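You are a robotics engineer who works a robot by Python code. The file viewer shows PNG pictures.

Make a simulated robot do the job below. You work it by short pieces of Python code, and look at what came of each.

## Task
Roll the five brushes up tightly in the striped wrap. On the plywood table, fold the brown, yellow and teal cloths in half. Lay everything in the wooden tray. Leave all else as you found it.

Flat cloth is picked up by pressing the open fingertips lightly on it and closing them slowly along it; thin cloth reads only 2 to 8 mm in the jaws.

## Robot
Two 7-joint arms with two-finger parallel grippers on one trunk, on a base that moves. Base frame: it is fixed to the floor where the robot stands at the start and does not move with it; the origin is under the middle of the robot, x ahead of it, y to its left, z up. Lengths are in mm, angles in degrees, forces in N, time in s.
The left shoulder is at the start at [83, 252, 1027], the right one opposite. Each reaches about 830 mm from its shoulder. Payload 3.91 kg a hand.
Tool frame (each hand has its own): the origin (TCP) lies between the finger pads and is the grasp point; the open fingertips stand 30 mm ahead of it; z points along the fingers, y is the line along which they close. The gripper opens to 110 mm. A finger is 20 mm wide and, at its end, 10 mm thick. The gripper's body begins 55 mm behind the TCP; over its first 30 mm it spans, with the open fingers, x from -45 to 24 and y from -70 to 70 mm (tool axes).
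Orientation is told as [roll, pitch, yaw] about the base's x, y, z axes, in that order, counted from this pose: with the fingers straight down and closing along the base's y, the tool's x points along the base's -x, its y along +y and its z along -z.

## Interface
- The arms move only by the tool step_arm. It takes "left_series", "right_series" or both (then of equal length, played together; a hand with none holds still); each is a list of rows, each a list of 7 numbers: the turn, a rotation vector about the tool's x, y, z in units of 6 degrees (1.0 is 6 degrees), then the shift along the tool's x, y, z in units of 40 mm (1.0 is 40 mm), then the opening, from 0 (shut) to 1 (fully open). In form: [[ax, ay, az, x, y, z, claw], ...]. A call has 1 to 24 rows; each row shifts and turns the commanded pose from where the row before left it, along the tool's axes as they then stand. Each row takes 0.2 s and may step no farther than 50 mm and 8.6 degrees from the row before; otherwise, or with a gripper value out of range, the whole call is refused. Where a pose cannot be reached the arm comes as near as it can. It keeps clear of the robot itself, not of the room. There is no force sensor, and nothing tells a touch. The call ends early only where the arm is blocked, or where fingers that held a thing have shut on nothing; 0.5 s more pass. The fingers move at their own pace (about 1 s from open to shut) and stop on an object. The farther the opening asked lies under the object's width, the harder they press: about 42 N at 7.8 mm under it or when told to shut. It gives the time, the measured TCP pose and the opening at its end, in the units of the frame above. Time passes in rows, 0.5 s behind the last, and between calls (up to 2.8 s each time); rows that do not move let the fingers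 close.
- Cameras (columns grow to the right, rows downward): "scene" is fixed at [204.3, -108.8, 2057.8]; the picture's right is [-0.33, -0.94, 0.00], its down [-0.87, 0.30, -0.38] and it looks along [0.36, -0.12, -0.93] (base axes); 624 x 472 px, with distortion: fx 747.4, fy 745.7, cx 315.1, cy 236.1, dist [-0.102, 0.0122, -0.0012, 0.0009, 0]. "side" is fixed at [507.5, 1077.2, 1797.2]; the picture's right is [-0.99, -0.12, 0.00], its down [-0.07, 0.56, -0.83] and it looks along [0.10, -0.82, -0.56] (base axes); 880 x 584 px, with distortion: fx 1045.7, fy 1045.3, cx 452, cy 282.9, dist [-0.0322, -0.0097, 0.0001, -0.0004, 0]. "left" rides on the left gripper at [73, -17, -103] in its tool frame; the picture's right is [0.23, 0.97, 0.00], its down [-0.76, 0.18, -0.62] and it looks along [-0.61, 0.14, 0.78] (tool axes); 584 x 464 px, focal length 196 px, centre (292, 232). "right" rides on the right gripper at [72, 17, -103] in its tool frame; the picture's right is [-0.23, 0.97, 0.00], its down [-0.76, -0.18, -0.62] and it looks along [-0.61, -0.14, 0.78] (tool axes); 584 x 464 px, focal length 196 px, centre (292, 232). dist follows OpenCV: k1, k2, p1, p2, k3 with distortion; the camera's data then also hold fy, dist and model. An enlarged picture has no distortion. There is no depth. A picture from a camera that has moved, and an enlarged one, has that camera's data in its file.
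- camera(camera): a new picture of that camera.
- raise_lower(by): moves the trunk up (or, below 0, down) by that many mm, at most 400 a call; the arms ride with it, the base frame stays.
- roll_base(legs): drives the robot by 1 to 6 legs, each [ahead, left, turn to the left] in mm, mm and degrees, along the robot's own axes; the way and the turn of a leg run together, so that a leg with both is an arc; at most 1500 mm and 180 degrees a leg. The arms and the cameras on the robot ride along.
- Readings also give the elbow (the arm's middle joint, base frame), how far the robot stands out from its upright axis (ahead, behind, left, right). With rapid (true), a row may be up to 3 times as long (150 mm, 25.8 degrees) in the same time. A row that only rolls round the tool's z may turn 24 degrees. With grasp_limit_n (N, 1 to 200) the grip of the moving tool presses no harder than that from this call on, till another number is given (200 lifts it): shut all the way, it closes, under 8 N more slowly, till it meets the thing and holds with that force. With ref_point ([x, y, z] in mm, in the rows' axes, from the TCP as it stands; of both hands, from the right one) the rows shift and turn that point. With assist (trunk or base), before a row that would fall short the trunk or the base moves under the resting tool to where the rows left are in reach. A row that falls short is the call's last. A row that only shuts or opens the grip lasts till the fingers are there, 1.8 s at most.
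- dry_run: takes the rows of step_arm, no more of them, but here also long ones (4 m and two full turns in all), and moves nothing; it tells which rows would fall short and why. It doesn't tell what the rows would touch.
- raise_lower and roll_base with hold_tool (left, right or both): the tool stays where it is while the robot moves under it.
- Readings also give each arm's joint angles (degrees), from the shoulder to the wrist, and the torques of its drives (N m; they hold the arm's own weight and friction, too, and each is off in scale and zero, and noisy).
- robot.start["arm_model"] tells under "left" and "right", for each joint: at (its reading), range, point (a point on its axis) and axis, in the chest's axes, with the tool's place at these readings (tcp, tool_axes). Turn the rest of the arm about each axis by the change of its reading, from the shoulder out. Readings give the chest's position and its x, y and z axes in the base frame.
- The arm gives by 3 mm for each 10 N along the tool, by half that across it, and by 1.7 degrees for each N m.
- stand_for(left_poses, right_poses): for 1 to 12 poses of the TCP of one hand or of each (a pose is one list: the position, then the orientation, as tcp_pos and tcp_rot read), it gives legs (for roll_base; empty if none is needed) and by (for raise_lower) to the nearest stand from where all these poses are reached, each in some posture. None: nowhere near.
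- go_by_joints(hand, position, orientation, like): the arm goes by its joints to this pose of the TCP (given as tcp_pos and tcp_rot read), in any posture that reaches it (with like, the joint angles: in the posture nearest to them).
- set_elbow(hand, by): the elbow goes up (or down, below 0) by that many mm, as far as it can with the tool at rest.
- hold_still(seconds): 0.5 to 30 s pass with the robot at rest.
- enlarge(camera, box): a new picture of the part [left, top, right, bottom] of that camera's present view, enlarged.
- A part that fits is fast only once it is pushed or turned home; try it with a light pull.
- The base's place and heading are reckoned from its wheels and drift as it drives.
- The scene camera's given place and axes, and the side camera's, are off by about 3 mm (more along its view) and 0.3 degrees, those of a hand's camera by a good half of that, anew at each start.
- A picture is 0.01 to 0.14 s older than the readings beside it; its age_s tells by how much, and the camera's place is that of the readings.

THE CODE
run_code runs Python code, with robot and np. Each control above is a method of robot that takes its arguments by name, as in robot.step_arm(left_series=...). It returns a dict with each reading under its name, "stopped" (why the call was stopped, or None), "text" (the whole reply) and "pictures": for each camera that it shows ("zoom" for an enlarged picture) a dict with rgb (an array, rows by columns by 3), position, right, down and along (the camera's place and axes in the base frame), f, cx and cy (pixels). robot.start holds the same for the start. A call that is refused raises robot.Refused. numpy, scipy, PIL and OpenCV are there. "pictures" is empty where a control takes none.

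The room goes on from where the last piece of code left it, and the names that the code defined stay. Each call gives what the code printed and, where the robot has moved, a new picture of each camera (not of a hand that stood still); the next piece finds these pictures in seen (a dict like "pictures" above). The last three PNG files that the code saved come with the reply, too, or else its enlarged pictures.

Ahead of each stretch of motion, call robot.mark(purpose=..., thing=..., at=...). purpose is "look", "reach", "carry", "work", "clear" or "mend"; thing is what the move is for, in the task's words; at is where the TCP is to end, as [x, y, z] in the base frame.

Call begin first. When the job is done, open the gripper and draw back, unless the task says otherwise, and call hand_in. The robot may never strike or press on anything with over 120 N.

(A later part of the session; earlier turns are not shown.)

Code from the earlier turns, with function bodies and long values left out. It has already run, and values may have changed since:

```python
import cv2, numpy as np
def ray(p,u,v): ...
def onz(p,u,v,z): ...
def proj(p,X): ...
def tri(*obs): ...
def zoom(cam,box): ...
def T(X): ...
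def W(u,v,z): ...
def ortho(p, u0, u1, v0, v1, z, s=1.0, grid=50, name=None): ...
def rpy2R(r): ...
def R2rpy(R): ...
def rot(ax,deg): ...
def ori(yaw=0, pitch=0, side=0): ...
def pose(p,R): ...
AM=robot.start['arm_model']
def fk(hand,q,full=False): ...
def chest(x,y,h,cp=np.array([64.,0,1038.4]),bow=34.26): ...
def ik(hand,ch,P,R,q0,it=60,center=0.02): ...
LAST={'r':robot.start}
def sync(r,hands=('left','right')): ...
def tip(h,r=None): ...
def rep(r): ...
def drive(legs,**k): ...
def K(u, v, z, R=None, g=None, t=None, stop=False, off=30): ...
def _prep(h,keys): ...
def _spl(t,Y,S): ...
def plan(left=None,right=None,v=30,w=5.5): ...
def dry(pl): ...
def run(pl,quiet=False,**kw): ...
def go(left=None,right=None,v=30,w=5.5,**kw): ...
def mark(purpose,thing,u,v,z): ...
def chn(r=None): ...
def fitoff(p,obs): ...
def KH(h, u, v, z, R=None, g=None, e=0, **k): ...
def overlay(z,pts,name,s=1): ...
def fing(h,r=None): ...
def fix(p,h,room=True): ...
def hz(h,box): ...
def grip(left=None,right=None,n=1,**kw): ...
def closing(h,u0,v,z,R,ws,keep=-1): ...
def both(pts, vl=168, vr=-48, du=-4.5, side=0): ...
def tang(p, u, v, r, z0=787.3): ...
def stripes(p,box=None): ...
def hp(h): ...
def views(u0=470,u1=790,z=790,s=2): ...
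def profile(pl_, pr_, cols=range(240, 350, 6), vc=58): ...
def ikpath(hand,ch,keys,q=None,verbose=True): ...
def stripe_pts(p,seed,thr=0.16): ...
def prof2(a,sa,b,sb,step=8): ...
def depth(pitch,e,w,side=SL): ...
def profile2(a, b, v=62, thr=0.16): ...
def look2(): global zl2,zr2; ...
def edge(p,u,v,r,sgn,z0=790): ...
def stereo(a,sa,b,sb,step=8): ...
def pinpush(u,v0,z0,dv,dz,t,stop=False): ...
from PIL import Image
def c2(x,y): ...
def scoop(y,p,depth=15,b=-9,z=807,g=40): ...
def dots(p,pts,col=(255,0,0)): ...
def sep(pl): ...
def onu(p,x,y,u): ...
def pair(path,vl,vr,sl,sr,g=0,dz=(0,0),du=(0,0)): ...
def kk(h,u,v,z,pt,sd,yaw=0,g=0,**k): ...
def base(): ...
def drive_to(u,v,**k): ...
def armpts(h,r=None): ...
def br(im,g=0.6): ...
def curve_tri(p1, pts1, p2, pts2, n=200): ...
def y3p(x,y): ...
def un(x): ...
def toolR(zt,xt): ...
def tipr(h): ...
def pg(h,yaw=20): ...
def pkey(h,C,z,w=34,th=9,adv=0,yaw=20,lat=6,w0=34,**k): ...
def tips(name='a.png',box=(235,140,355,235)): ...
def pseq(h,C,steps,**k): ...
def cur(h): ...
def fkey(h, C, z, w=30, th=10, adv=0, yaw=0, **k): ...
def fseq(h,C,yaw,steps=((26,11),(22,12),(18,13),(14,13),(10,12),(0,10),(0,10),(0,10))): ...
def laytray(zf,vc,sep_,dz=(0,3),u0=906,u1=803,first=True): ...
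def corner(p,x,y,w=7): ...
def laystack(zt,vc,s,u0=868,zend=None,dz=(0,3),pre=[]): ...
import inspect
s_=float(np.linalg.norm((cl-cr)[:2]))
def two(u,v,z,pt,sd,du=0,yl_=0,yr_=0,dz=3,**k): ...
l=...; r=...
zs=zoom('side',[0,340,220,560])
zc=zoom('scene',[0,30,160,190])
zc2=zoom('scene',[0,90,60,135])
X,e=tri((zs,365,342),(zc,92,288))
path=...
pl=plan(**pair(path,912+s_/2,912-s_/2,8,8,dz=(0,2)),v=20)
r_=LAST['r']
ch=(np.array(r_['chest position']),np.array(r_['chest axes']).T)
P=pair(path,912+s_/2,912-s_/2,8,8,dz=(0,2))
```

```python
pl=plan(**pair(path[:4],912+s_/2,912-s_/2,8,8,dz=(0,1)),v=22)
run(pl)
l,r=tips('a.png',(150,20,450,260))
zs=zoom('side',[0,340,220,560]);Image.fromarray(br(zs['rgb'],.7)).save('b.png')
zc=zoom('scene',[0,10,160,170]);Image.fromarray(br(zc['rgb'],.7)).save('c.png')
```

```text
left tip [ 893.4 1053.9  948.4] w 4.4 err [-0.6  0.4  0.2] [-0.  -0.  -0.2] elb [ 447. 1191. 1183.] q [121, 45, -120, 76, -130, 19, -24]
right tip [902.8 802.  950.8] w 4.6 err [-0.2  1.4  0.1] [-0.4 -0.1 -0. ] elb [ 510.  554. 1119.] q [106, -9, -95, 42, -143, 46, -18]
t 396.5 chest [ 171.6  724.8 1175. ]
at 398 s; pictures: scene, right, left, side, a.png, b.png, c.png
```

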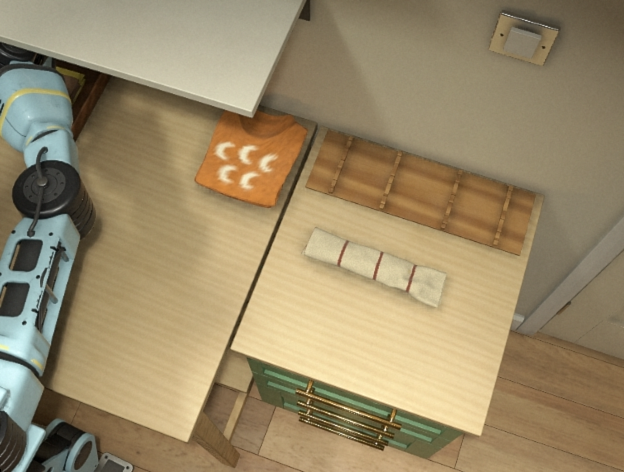

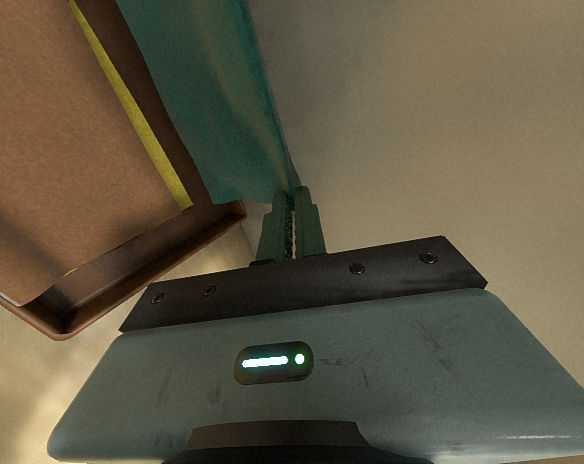

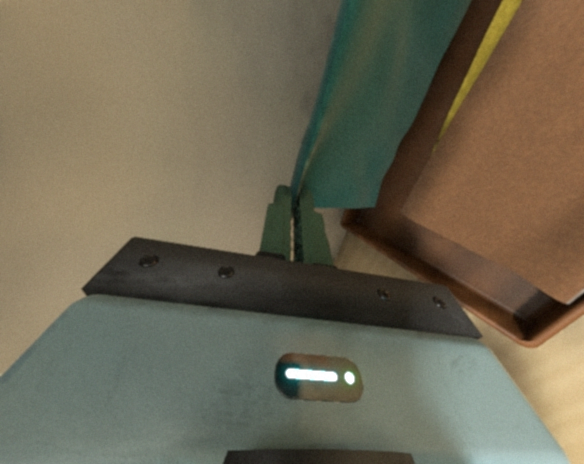

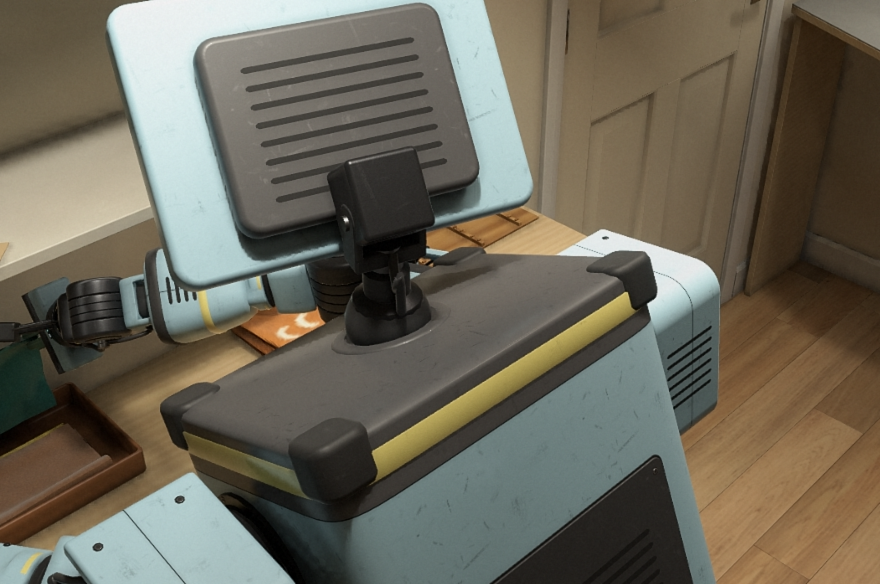

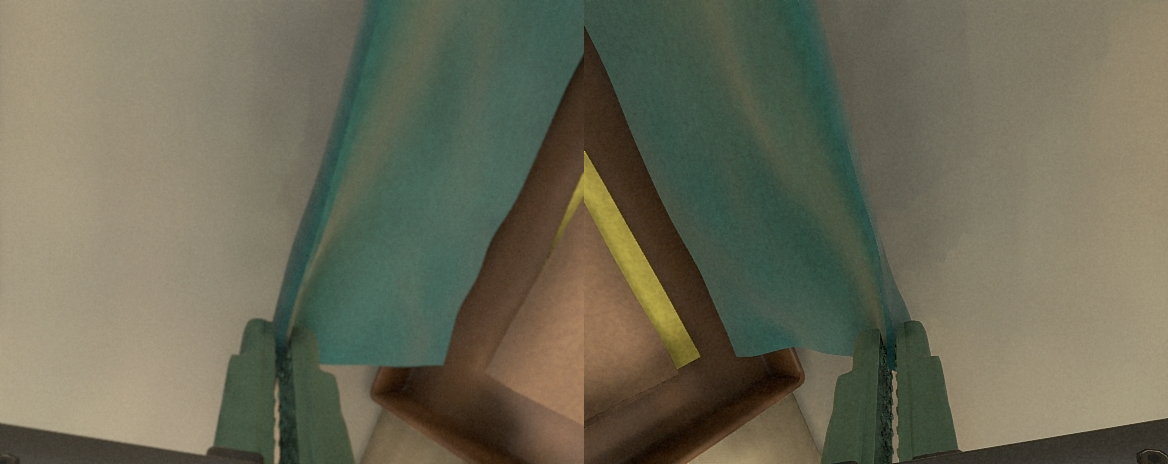

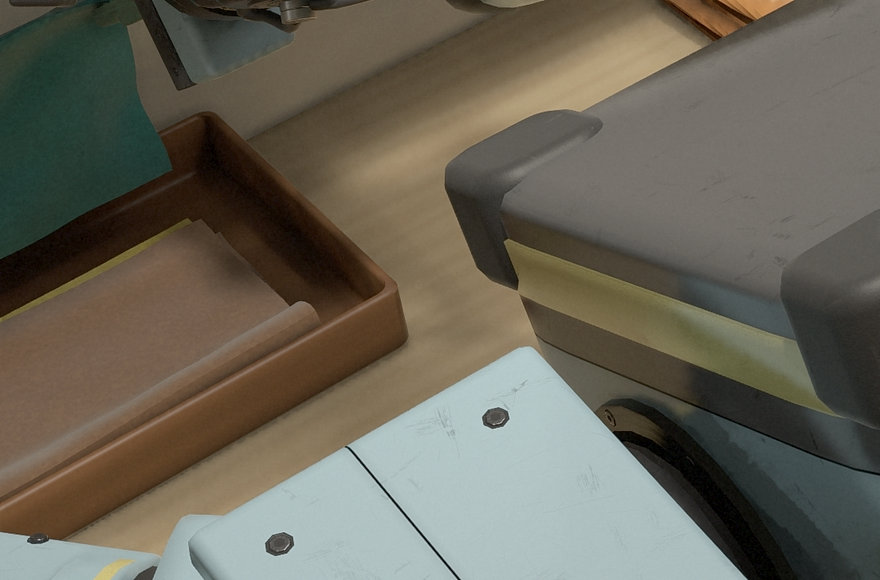

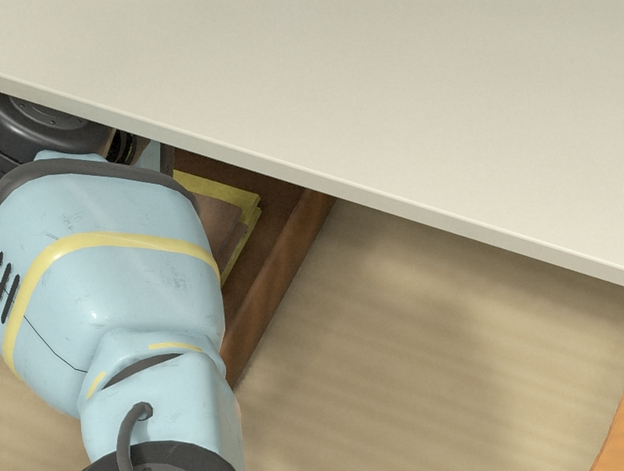

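```python
for p_ in [(365,342),(300,377),(200,440),(100,487),(0,542)]:print(onu(zs,*p_,689))
X,e=tri((zs,171,170),(r,737-584,356));print('right corner',T(X),e)
for uu in (880,885,890,895):print(onu(l,443,364,uu))
L=hp('left');R_=hp('right')
Image.fromarray(np.hstack([br(L['rgb'],.7),br(R_['rgb'],.7)])).save('a.png')
```

```text
[689. 778. 852.]
[689.  812.7 852.8]
[689.  865.2 848.7]
[689.  913.3 853.6]
[689.  960.2 854.1]
right corner [895.2 779.2 833.7] [1.0, 1.0]
[ 880.  1042.9  845. ]
[ 885.  1046.2  834.3]
[ 890.  1049.4  823.6]
[ 895.  1052.7  812.9]
at 398 s; pictures: a.png
```

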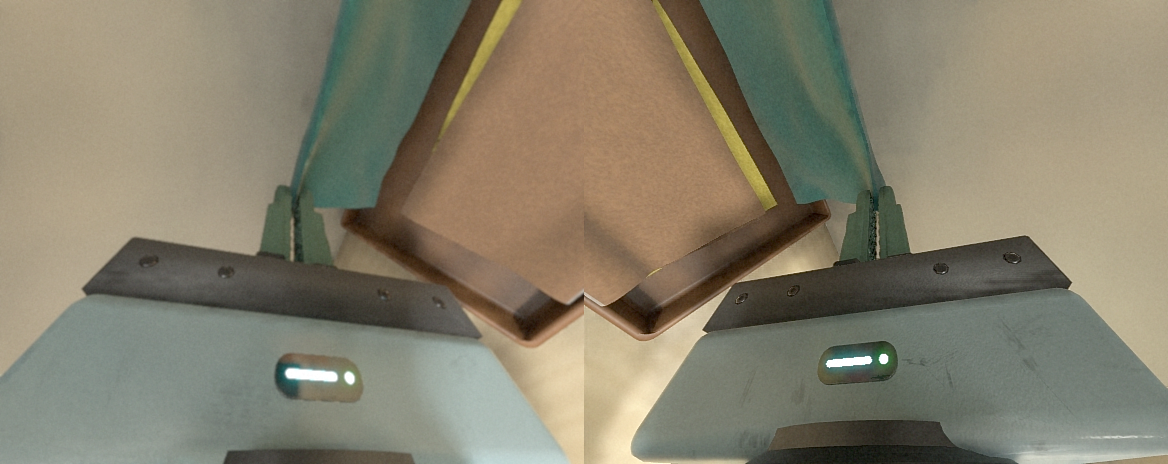

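```python
path=[(886,931,56),(859,919,54),(822,902,49),(789,876,41),(767,849,31)]
pl=plan(**pair(path,912+s_/2,912-s_/2,8,8,dz=(0,2)),v=18)
d=dry(pl)
if 'every row' in d['text']:
    run(pl)
    l,r=tips('a.png',(150,20,450,260))
    zs=zoom('side',[0,340,220,560]);Image.fromarray(br(zs['rgb'],.7)).save('b.png')
    zc=zoom('scene',[0,10,160,170]);Image.fromarray(br(zc['rgb'],.7)).save('c.png')
```

```text
dry 9 rows: every row is in reach
left tip [ 766.1 1053.9  843.3] w 4.4 err [-0.   0.4  0. ] [-0.1 -0.2  0.1] elb [ 418. 1222. 1175.] q [119, 52, -123, 90, -107, 33, -41]
right tip [775.4 802.2 846.6] w 4.6 err [ 0.3  1.5 -0.2] [-0.1 -0.2 -0.1] elb [ 511.  508. 1087.] q [100, -1, -94, 64, -129, 62, -18]
t 400.4 chest [ 171.5  725.1 1175.9]
at 401 s; pictures: scene, right, left, side, a.png, b.png, c.png
```

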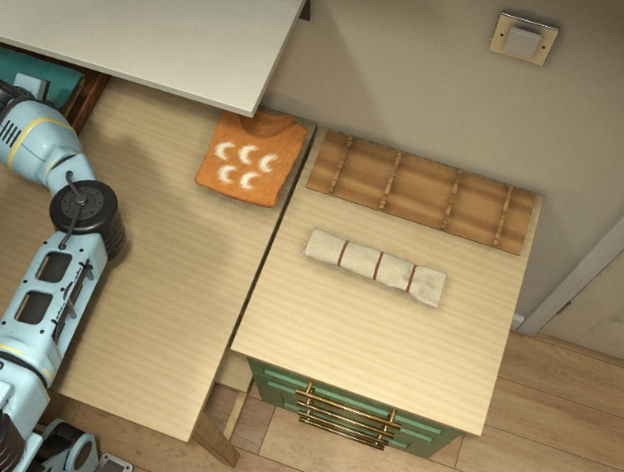

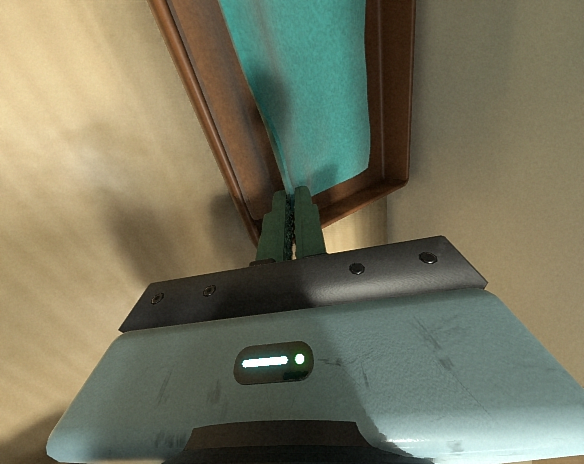

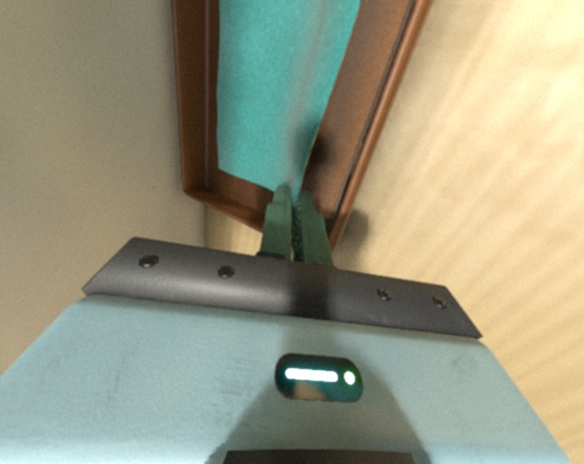

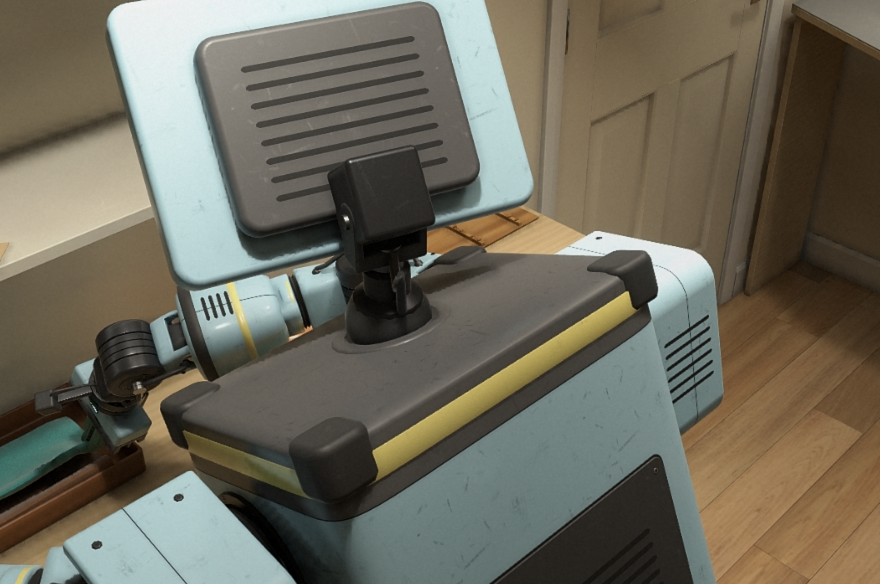

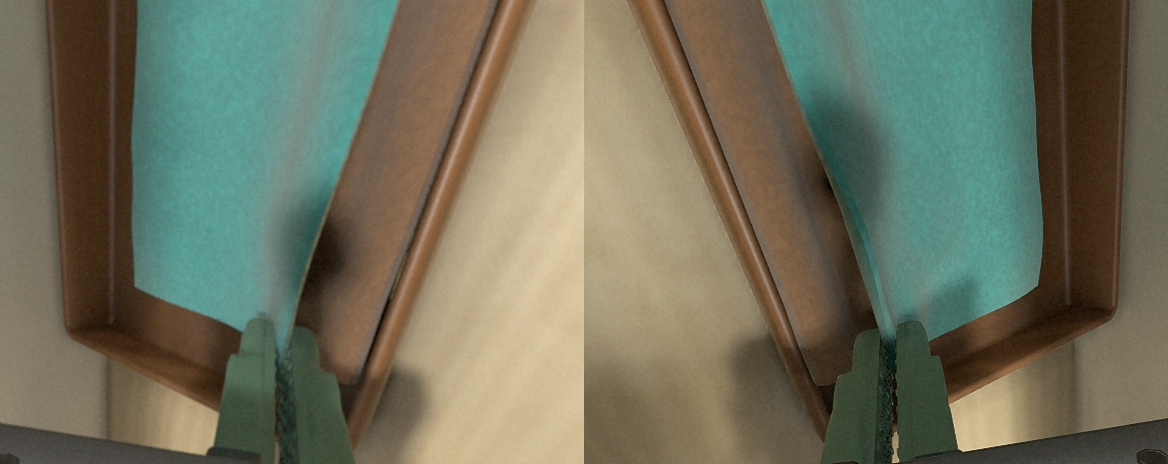

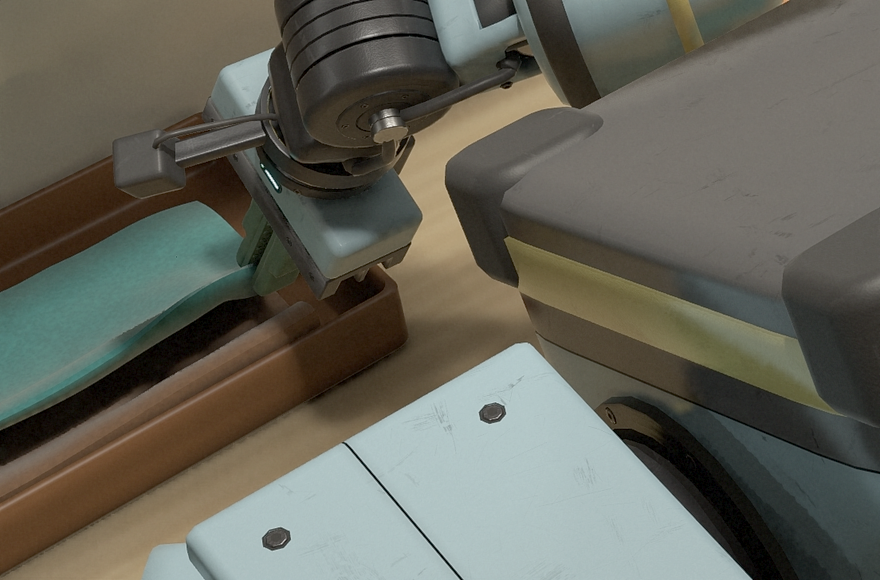

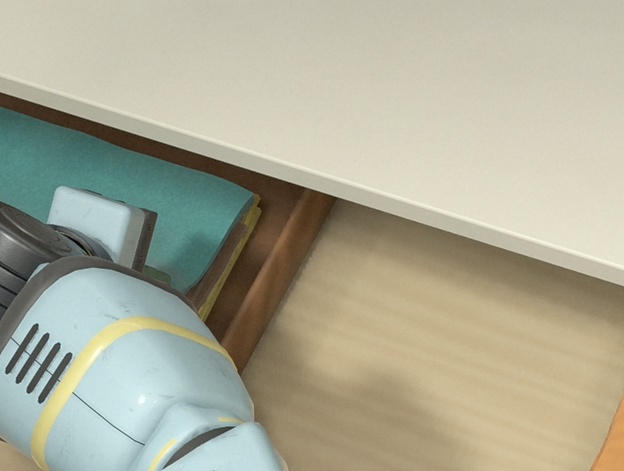

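```python
X,e=tri((zs,200,202),(zc,255,194),(r,1037-584,287));print('far right corner',T(X),e)
for z_ in (808,814):
    print(z_,[T(onz(l,*p_,z_)).round() for p_ in [(135,287),(132,130),(137,0)]],[T(onz(r,p_[0]-584,p_[1],z_)).round() for p_ in [(1037,287),(1043,200),(1032,50)]])
print([onu(zs,*p_,770).round() for p_ in [(255,295),(200,310),(100,375),(0,428)]])
zc2=zoom('scene',[40,55,100,125]);Image.fromarray(br(zc2['rgb'],.6)).save('c.png')
```

```text
far right corner [880.9 774.1 815.5] [1.9, 2.7, 3.0]
808 [array([ 887., 1052.,  808.]), array([893., 973., 808.]), array([893., 925., 808.])] [array([891., 773., 808.]), array([898., 820., 808.]), array([893., 884., 808.])]
814 [array([ 880., 1049.,  814.]), array([887., 974., 814.]), array([886., 927., 814.])] [array([885., 776., 814.]), array([891., 821., 814.]), array([887., 883., 814.])]
[array([770., 795., 840.]), array([770., 823., 848.]), array([770., 877., 841.]), array([770., 927., 841.])]
at 401 s; pictures: c.png
```

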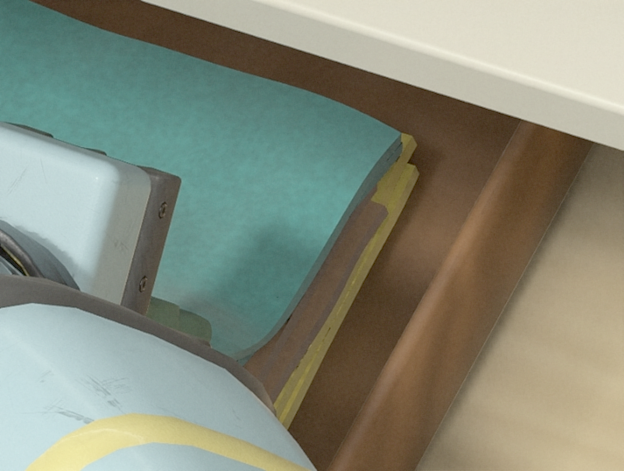

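```python
pl=plan(**pair([(760,843,29,dict(t=2)),(760,843,29,dict(t=3,g=15,stop=True))],912+s_/2,912-s_/2,8,8,dz=(0,2)),v=18)
run(pl,quiet=True)
mark('clear','teal cloth',728,912,905)
pl=plan(**pair([(748,864,29,dict(t=2)),(726,905,29,dict(t=3))],912+s_/2,912-s_/2,8,8,g=15,dz=(0,2)),v=18)
run(pl)
l,r=tips('a.png',(150,20,450,260))
zs=zoom('side',[0,340,220,560]);Image.fromarray(br(zs['rgb'],.7)).save('b.png')
zc=zoom('scene',[0,10,160,170]);Image.fromarray(br(zc['rgb'],.7)).save('c.png')
```

```text
left tip [ 724.  1053.8  899.4] w 15.4 err [-1.1  0.2  0.1] [-0.1 -0.3  0.1] elb [ 381. 1250. 1197.] q [127, 60, -122, 103, -106, 43, -41]
right tip [734.5 801.7 902.5] w 15.0 err [ 0.4  1.1 -0.3] [-0.1 -0.3 -0.2] elb [ 519.  484. 1115.] q [104, 3, -91, 78, -126, 72, -12]
t 412.7 chest [ 171.7  725.  1175.8]
at 413 s; pictures: scene, right, left, side, a.png, b.png, c.png
```

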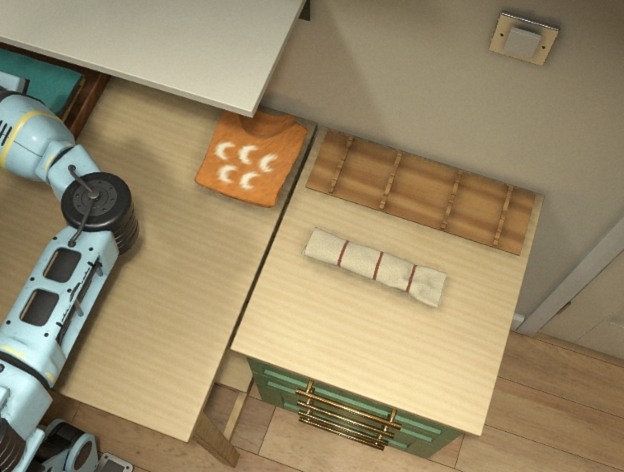

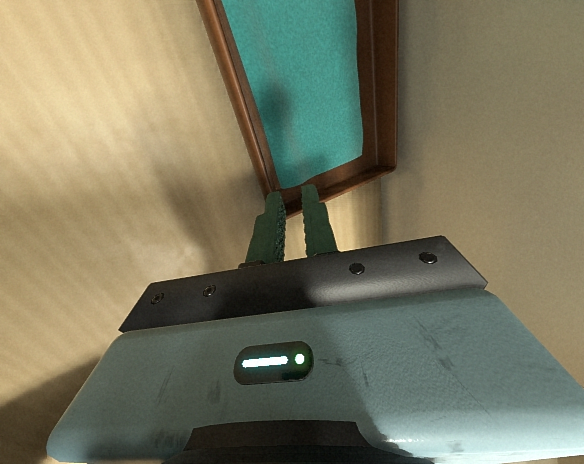

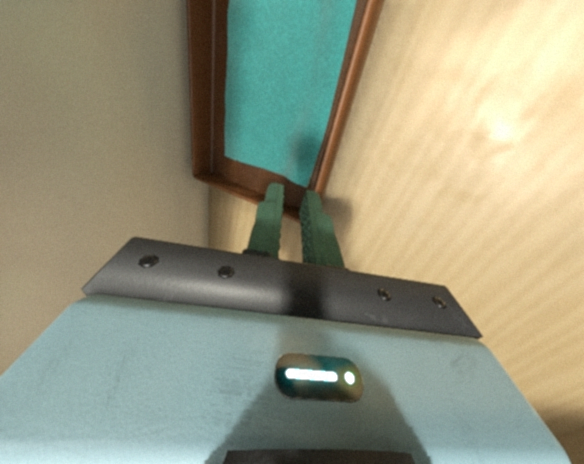

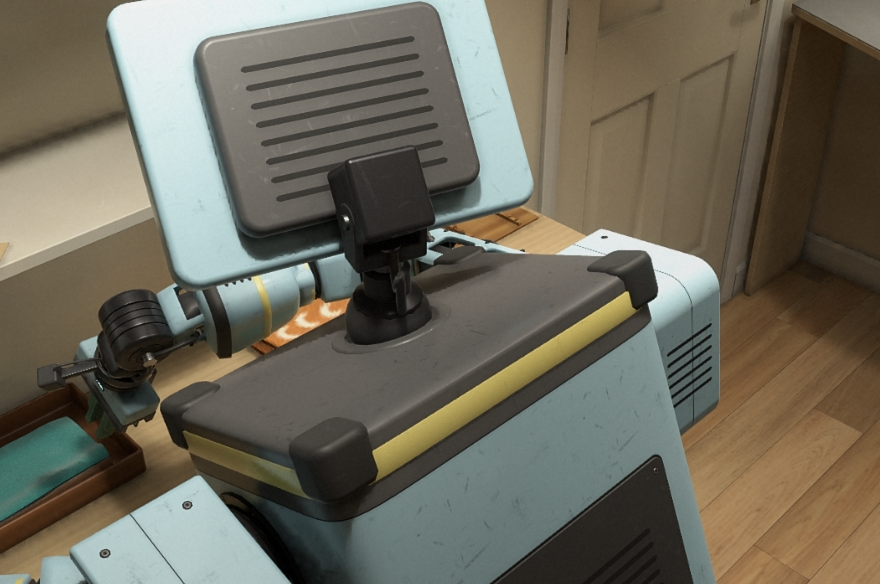

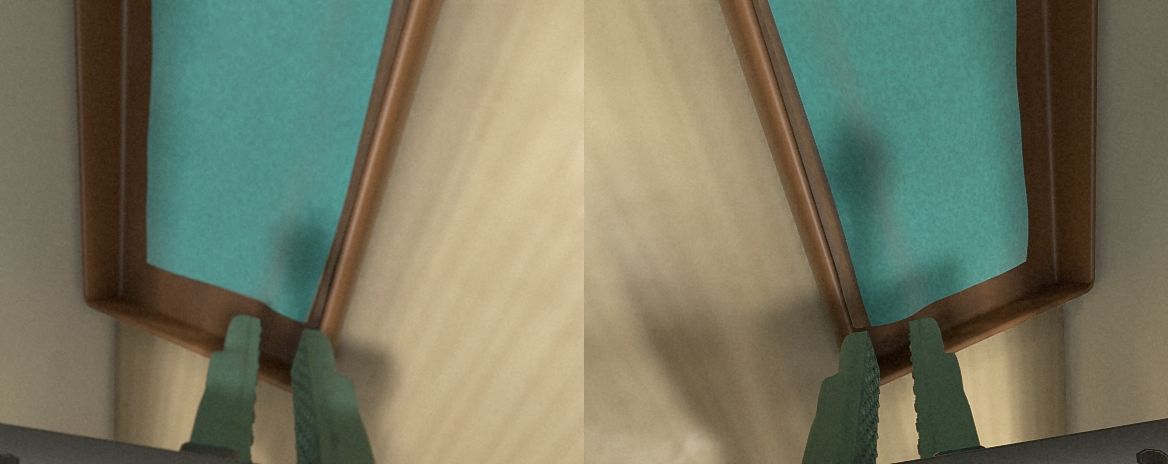

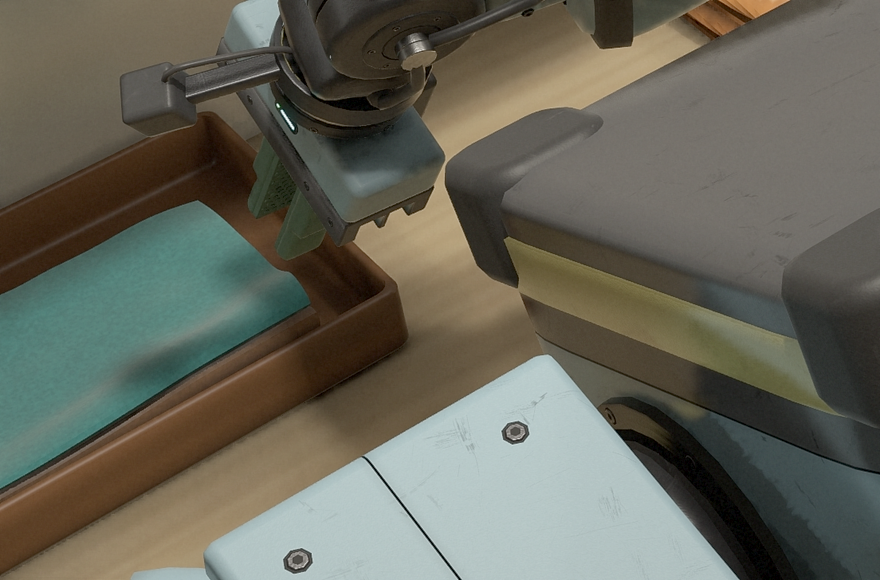

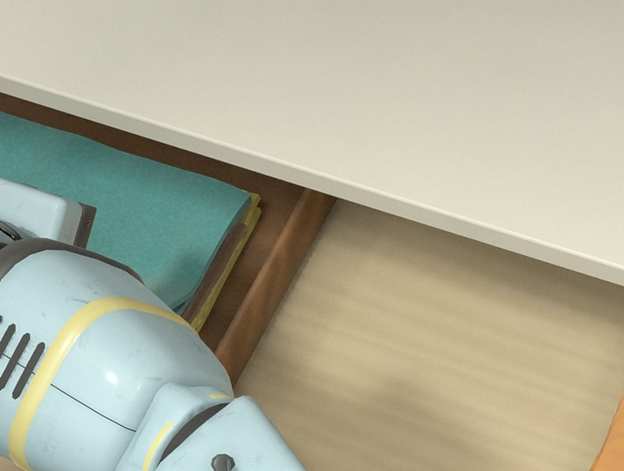

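```python
zr=zoom('scene',[295,210,455,330]);Image.fromarray(br(zr['rgb'],.9)).save('a.png')
im=ortho(zr,630,760,-60,270,803,3.2,20);Image.fromarray(im).save('b.png')
zc2=zoom('scene',[30,55,100,135]);Image.fromarray(br(zc2['rgb'],.6)).save('c.png')
X,e=tri((zs,197,202),(zc,251,193),(r,1028-584,263));print('far right corner',T(X),e)
for z_ in (814,):
    print(z_,[T(onz(l,*p_,z_)).round() for p_ in [(147,263),(148,130),(152,0)]],[T(onz(r,p_[0]-584,p_[1],z_)).round() for p_ in [(1028,263),(1025,180),(1016,50)]])
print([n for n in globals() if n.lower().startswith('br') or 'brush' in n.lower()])
```

```text
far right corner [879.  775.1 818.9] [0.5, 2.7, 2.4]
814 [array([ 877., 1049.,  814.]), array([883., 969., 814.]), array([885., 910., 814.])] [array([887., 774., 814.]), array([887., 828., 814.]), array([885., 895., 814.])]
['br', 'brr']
at 413 s; pictures: a.png, b.png, c.png
```

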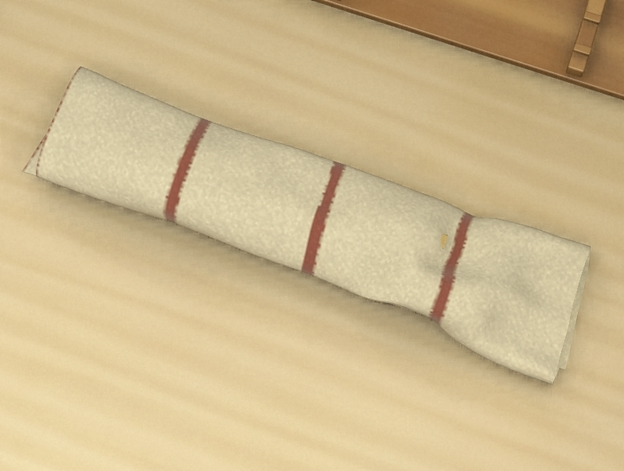

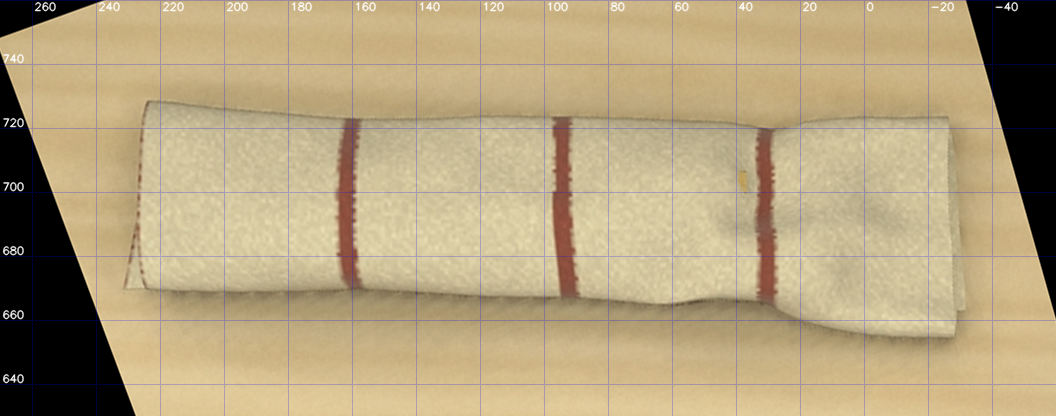

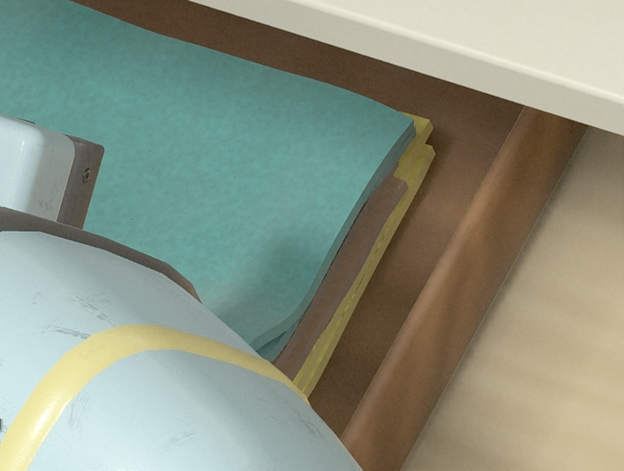

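```python
a=zoom('scene',[385,255,455,310]);b=zoom('scene',[295,218,355,273])
Image.fromarray(np.hstack([a['rgb'],b['rgb']])).save('a.png')
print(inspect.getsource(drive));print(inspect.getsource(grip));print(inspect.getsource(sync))
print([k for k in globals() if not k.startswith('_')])
```

```text
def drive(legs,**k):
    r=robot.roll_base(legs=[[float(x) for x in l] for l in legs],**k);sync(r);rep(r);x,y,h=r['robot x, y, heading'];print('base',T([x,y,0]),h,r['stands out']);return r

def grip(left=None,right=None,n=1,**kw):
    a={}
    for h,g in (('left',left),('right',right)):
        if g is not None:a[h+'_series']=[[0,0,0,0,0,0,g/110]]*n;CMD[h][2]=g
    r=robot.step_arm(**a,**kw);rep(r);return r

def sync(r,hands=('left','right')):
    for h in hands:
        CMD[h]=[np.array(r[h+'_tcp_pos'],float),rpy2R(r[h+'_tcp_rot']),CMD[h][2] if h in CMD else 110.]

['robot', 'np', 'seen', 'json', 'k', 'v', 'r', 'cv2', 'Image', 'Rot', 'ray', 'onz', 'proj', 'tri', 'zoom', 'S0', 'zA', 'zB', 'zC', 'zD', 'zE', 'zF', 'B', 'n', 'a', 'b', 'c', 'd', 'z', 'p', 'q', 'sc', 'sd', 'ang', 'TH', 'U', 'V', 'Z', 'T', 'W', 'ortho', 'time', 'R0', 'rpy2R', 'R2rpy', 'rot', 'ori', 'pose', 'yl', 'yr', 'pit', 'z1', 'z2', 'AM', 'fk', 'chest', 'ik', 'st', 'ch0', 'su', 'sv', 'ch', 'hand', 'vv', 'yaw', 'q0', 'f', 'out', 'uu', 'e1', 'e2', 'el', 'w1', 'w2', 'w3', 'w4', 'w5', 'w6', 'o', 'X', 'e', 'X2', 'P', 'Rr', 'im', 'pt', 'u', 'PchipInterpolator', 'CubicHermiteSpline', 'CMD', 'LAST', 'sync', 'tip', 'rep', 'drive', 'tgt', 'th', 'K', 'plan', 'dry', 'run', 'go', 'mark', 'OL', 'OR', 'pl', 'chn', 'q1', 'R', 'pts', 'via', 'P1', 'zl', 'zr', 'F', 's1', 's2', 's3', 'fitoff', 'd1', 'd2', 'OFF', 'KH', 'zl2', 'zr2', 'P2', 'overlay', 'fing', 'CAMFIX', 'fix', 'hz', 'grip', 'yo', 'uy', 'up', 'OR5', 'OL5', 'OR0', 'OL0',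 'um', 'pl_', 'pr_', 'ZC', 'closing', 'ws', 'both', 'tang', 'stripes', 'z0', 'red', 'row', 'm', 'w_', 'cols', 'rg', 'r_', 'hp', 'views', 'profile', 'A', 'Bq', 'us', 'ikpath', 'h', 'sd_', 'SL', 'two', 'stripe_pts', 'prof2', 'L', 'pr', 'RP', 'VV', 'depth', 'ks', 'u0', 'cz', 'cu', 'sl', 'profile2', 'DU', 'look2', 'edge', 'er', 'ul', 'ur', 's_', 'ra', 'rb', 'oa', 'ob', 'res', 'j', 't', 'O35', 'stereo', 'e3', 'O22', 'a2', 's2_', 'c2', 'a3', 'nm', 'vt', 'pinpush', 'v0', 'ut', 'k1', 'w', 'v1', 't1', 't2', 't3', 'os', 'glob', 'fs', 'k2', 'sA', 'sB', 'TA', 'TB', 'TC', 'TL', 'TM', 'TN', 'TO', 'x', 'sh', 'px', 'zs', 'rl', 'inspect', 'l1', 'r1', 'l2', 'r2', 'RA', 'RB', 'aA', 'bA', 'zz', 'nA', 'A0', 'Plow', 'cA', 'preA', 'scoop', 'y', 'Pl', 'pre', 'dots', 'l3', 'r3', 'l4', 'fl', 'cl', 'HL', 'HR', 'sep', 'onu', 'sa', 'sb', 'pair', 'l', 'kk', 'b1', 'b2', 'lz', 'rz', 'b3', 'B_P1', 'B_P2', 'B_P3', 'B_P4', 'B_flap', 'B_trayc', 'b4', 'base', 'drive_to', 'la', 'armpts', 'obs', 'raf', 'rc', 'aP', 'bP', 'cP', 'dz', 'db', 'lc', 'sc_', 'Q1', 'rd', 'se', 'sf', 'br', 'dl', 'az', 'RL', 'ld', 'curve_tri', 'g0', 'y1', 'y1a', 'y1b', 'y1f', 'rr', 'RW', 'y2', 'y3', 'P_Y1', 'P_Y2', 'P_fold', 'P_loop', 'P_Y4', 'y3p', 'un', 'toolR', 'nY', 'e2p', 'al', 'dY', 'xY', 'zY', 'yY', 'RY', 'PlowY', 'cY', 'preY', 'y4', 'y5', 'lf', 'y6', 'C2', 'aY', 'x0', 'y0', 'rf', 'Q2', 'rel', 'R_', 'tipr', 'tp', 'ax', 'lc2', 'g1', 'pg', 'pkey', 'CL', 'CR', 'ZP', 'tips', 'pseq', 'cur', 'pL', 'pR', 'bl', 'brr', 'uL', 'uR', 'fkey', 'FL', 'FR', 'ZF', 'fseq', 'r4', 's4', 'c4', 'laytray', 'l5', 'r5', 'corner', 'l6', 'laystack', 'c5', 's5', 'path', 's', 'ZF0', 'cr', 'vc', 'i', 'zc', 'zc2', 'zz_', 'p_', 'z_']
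at 413 s; pictures: a.png
```

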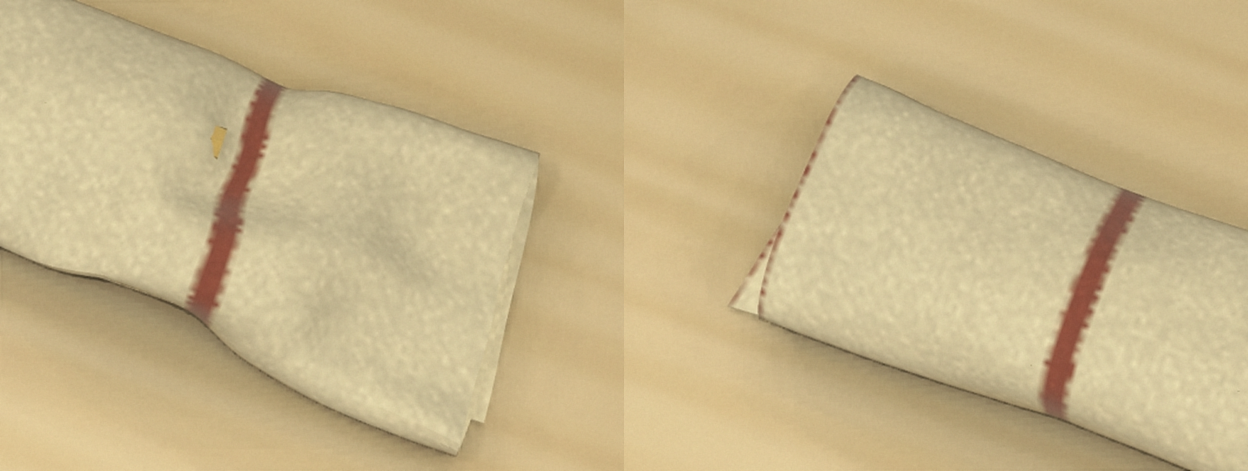

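```python
print({k:v for k,v in robot.start.items() if k in ('stands out','chest position','chest axes','trunk travel left (down, up)')})
print(AM['right']['range'])
Image.fromarray(robot.start['pictures']['side']['rgb']).save('a.png')
Image.fromarray(np.hstack([hp('left')['rgb'],hp('right')['rgb']])).save('b.png')
pk=KH('right',695,108,787,ori(-90,0,0),70)
pc=KH('right',905,895,802,ori(-90,32,0),36)
for k_ in (pk,pc):
    print(robot.stand_for(right_poses=[pose(k_['p']-30*k_['R'][:,2],k_['R'])])['text'])
print(robot.stand_for(right_poses=[pose(k_['p']-30*k_['R'][:,2],k_['R']) for k_ in (pk,pc)])['text'])
```

```text
{'trunk travel left (down, up)': [-288.0, 227.0], 'stands out': [490.0, 320.0, 530.0, 640.0], 'chest position': [66.1, 0.1, 1038.4], 'chest axes': [[0.8265, 0.0, -0.5629], [0.0, 1.0, 0.0], [0.5629, 0.0, 0.8265]]}
[[-66.0, 170.0], [-23.0, 147.0], [-147.0, 147.0], [2.0, 144.0], [-164.0, 164.0], [-115.0, 115.0], [-172.0, 172.0]]
legs: [[75.0, -75.0, 0.0]]
by: -100.0
legs: [[150.0, 150.0, 0.0], [0.0, 0.0, 15.0]]
by: 0.0
legs: [[150.0, 0.0, 0.0], [0.0, 0.0, 15.0]]
by: 0.0
at 413 s; pictures: scene, side, a.png, b.png
```

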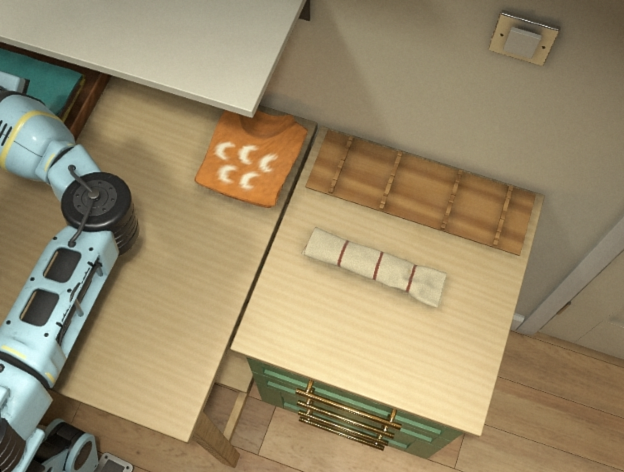

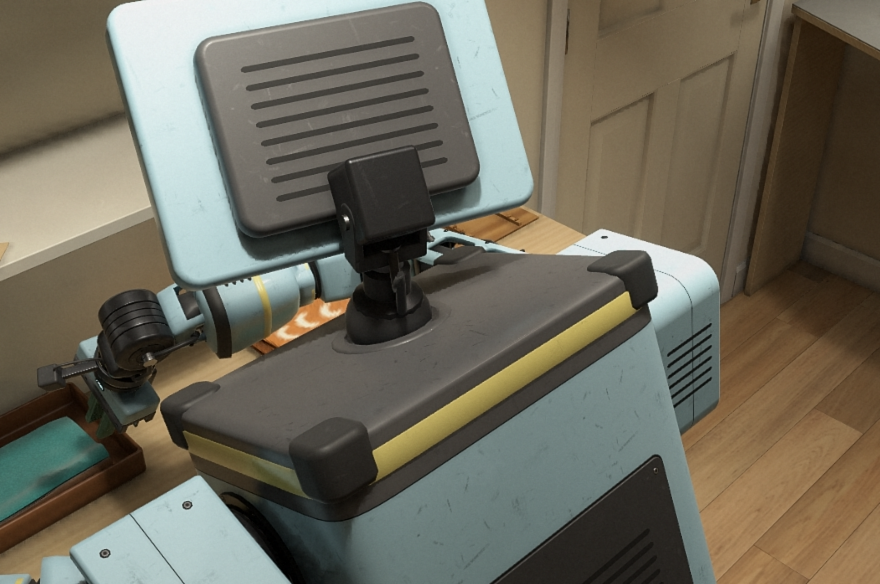

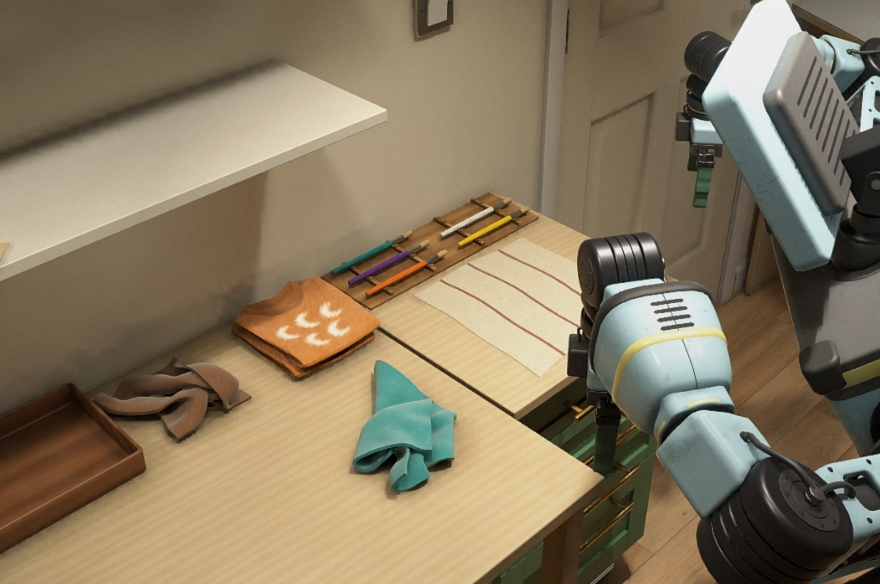

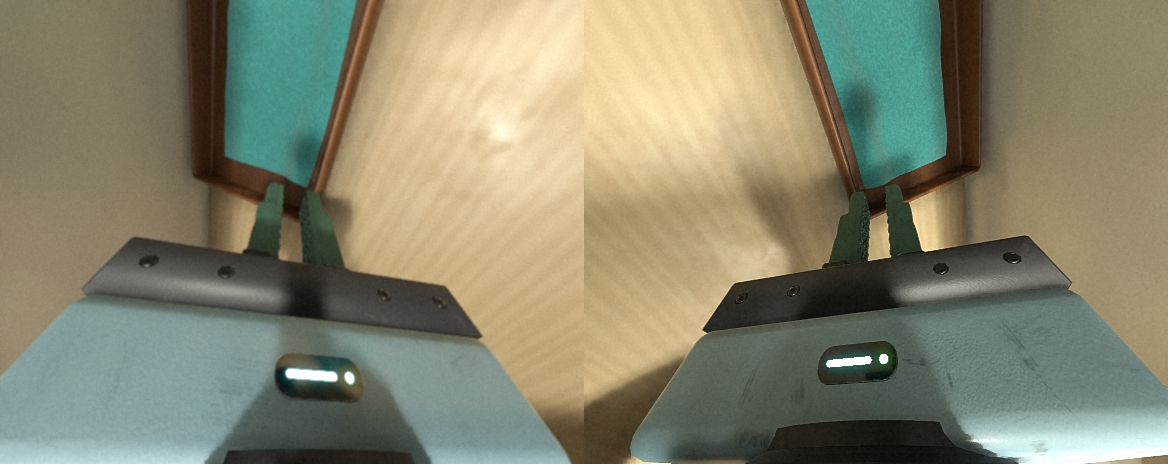

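```python
print(armpts('right'),tipr('right')[0])
def chat(u,v,dh=0,by=0):
    f=by/-137.
    cp=np.array([35.5+(66.1-35.5)*f,0,1175.5+by]);bow=23.7+(34.26-23.7)*f
    b=W(u,v,0);return chest(b[0],b[1],-39.1+dh,cp,bow)
q0=LAST['r']['right_joint angles']
def tryik(ch,k,q=q0):
    q,e1,e2,el=ik('right',ch,k['p']-k['R'][:,2]*30,k['R'],q,80);return np.round(q).astype(int).tolist(),round(e1),round(e2),T(el).round().tolist()
print('pick')
for (bu,bv,by) in ((136,726,0),(136,726,-100),(136,620,0),(136,620,-100),(136,590,0)):
    for pt,sd in ((0,0),(10,0),(10,10),(20,0)):
        print(bu,bv,by,pt,sd,tryik(chat(bu,bv,0,by),KH('right',695,108,787,ori(-90,pt,sd))))
print('place')
for (bu,bv,dh,by) in ((136,855,0,0),(136,855,0,-100),(136,820,15,0),(136,855,10,0),(170,855,0,0)):
    for pt,sd in ((30,0),(40,0),(30,10),(30,-10)):
        print(bu,bv,dh,by,pt,sd,tryik(chat(bu,bv,dh,by),KH('right',905,900,802,ori(-90,pt,sd))))
```

```text
[[190.0, 543.0, 1168.0], [189.0, 473.0, 1168.0], [288.0, 467.0, 1152.0], [519.0, 484.0, 1114.0], [573.0, 570.0, 1104.0], [628.0, 771.0, 1092.0], [655.0, 779.0, 1045.0]] [726.5 790.9 906.8]
pick
136 726 0 0 0 ([95, 41, -83, 16, -88, 75, -116], 3, 0, [447.0, 279.0, 1083.0])
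136 726 0 10 0 ([90, 56, -80, 43, -89, 64, -104], 0, 0, [385.0, 215.0, 1087.0])
136 726 0 10 10 ([91, 58, -85, 54, -102, 61, -89], 0, 0, [377.0, 207.0, 1093.0])
136 726 0 20 0 ([85, 64, -78, 57, -90, 52, -100], 0, 0, [344.0, 188.0, 1088.0])
136 726 -100 0 0 ([112, 58, -86, 47, -91, 84, -101], 0, 0, [409.0, 207.0, 1036.0])
136 726 -100 10 0 ([107, 67, -79, 62, -93, 75, -96], 0, 0, [364.0, 179.0, 1030.0])
136 726 -100 10 10 ([108, 68, -82, 70, -104, 74, -85], 0, 0, [360.0, 177.0, 1033.0])
136 726 -100 20 0 ([100, 74, -74, 72, -93, 63, -93], 0, 0, [325.0, 162.0, 1028.0])
136 620 0 0 0 ([94, 51, -87, 56, -93, 73, -86], 0, 0, [408.0, 126.0, 1092.0])
136 620 0 10 0 ([90, 59, -83, 69, -99, 63, -79], 0, 0, [371.0, 98.0, 1091.0])
136 620 0 10 10 ([93, 58, -88, 74, -110, 66, -67], 0, 0, [378.0, 102.0, 1096.0])
136 620 0 20 0 ([85, 65, -81, 78, -104, 52, -74], 0, 0, [339.0, 79.0, 1091.0])
136 620 -100 0 0 ([112, 61, -87, 71, -93, 84, -79], 0, 0, [397.0, 92.0, 1037.0])
136 620 -100 10 0 ([106, 67, -80, 82, -98, 75, -75], 0, 0, [361.0, 72.0, 1029.0])
136 620 -100 10 10 ([109, 66, -85, 87, -108, 78, -66], 0, 0, [370.0, 76.0, 1033.0])
136 620 -100 20 0 ([100, 73, -76, 91, -103, 65, -71], 0, 0, [328.0, 57.0, 1026.0])
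136 590 0 0 0 ([94, 51, -87, 61, -95, 73, -80], 0, 0, [408.0, 97.0, 1092.0])
136 590 0 10 0 ([90, 58, -84, 73, -101, 64, -74], 0, 0, [374.0, 70.0, 1091.0])
136 590 0 10 10 ([93, 57, -89, 77, -112, 67, -62], 0, 0, [384.0, 76.0, 1095.0])
136 590 0 20 0 ([86, 64, -81, 82, -108, 53, -67], 0, 0, [344.0, 52.0, 1090.0])
place
136 855 0 0 30 0 ([96, -19, -90, 12, -121, 42, -47], 48, 8, [479.0, 741.0, 1074.0])
136 855 0 0 40 0 ([94, -20, -90, 13, -134, 38, -37], 35, 5, [474.0, 743.0, 1063.0])
136 855 0 0 30 10 ([96, -21, -90, 12, -132, 48, -40], 59, 11, [475.0, 750.0, 1074.0])
136 855 0 0 30 -10 ([96, -17, -90, 12, -109, 37, -57], 40, 6, [485.0, 727.0, 1072.0])
136 855 0 -100 30 0 ([113, -20, -90, 15, -115, 56, -48], 19, 4, [510.0, 744.0, 1022.0])
136 855 0 -100 40 0 ([111, -20, -90, 18, -127, 52, -40], 4, 1, [509.0, 742.0, 1012.0])
136 855 0 -100 30 10 ([113, -21, -90, 16, -125, 61, -41], 32, 7, [507.0, 750.0, 1020.0])
136 855 0 -100 30 -10 ([113, -16, -90, 17, -104, 51, -55], 10, 2, [519.0, 723.0, 1021.0])
136 820 15 0 30 0 ([98, -8, -98, 14, -112, 49, -41], 13, 3, [536.0, 742.0, 1075.0])
136 820 15 0 40 0 ([97, -9, -105, 16, -120, 44, -29], 0, 0, [531.0, 745.0, 1065.0])
136 820 15 0 30 10 ([98, -11, -102, 12, -116, 54, -35], 26, 5, [526.0, 759.0, 1075.0])
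136 820 15 0 30 -10 ([97, -4, -95, 16, -103, 44, -50], 5, 0, [545.0, 722.0, 1072.0])
136 855 10 0 30 0 ([98, -10, -98, 14, -111, 47, -45], 17, 3, [522.0, 755.0, 1075.0])
136 855 10 0 40 0 ([97, -11, -106, 16, -118, 42, -32], 3, 1, [518.0, 756.0, 1065.0])
136 855 10 0 30 10 ([98, -13, -102, 12, -116, 52, -38], 28, 6, [513.0, 771.0, 1074.0])
136 855 10 0 30 -10 ([97, -6, -93, 16, -104, 42, -54], 8, 1, [530.0, 733.0, 1072.0])
170 855 0 0 30 0 ([96, -20, -90, 14, -123, 47, -45], 26, 5, [511.0, 744.0, 1073.0])
170 855 0 0 40 0 ([93, -20, -90, 17, -137, 43, -34], 14, 2, [508.0, 742.0, 1061.0])
170 855 0 0 30 10 ([95, -21, -90, 15, -133, 53, -37], 39, 7, [508.0, 750.0, 1072.0])
170 855 0 0 30 -10 ([96, -17, -90, 15, -111, 41, -54], 17, 3, [519.0, 726.0, 1071.0])
at 413 s; pictures: none, as the robot has not moved
```

```python
ks=[KH('right',695,640,903,ori(-90,26,-6),30),KH('right',680,400,890,ori(-90,19,-3),55),KH('right',688,190,865,ori(-90,9,0),76),KH('right',695,110,832,ori(-90,5,0),76)]
pl=plan(right=ks,v=40)
d=dry(pl)
r_=LAST['r'];ch=(np.array(r_['chest position']),np.array(r_['chest axes']).T)
ikpath('right',ch,ks+[KH('right',695,110,790,ori(-90,5,0),76)])
d2=dry(plan(right=ks+[KH('right',695,110,789,ori(-90,5,0),76)],v=40))
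```

```text
dry 21 rows: every row is in reach
r [703. 651. 899.] [ 108.   28.  -96.  102. -121.   71.  -11.] 0 0 [ 496.  343. 1137.]
r [688. 411. 886.] [ 102.   59.  -88.  104. -110.   69.  -42.] 0 0 [ 382.  202. 1130.]
r [696. 201. 861.] [ 99.  64. -84.  72. -95.  72. -81.] 0 0 [ 357.  187. 1127.]
r [703. 121. 828.] [  97.   55.  -83.   42.  -90.   73. -103.] 0 0 [ 398.  218. 1109.]
r [703. 121. 786.] [  93.   51.  -82.   35.  -89.   70. -107.] 0 0 [ 409.  234. 1088.]
dry 22 rows: every row is in reach
at 413 s; pictures: scene, side
```

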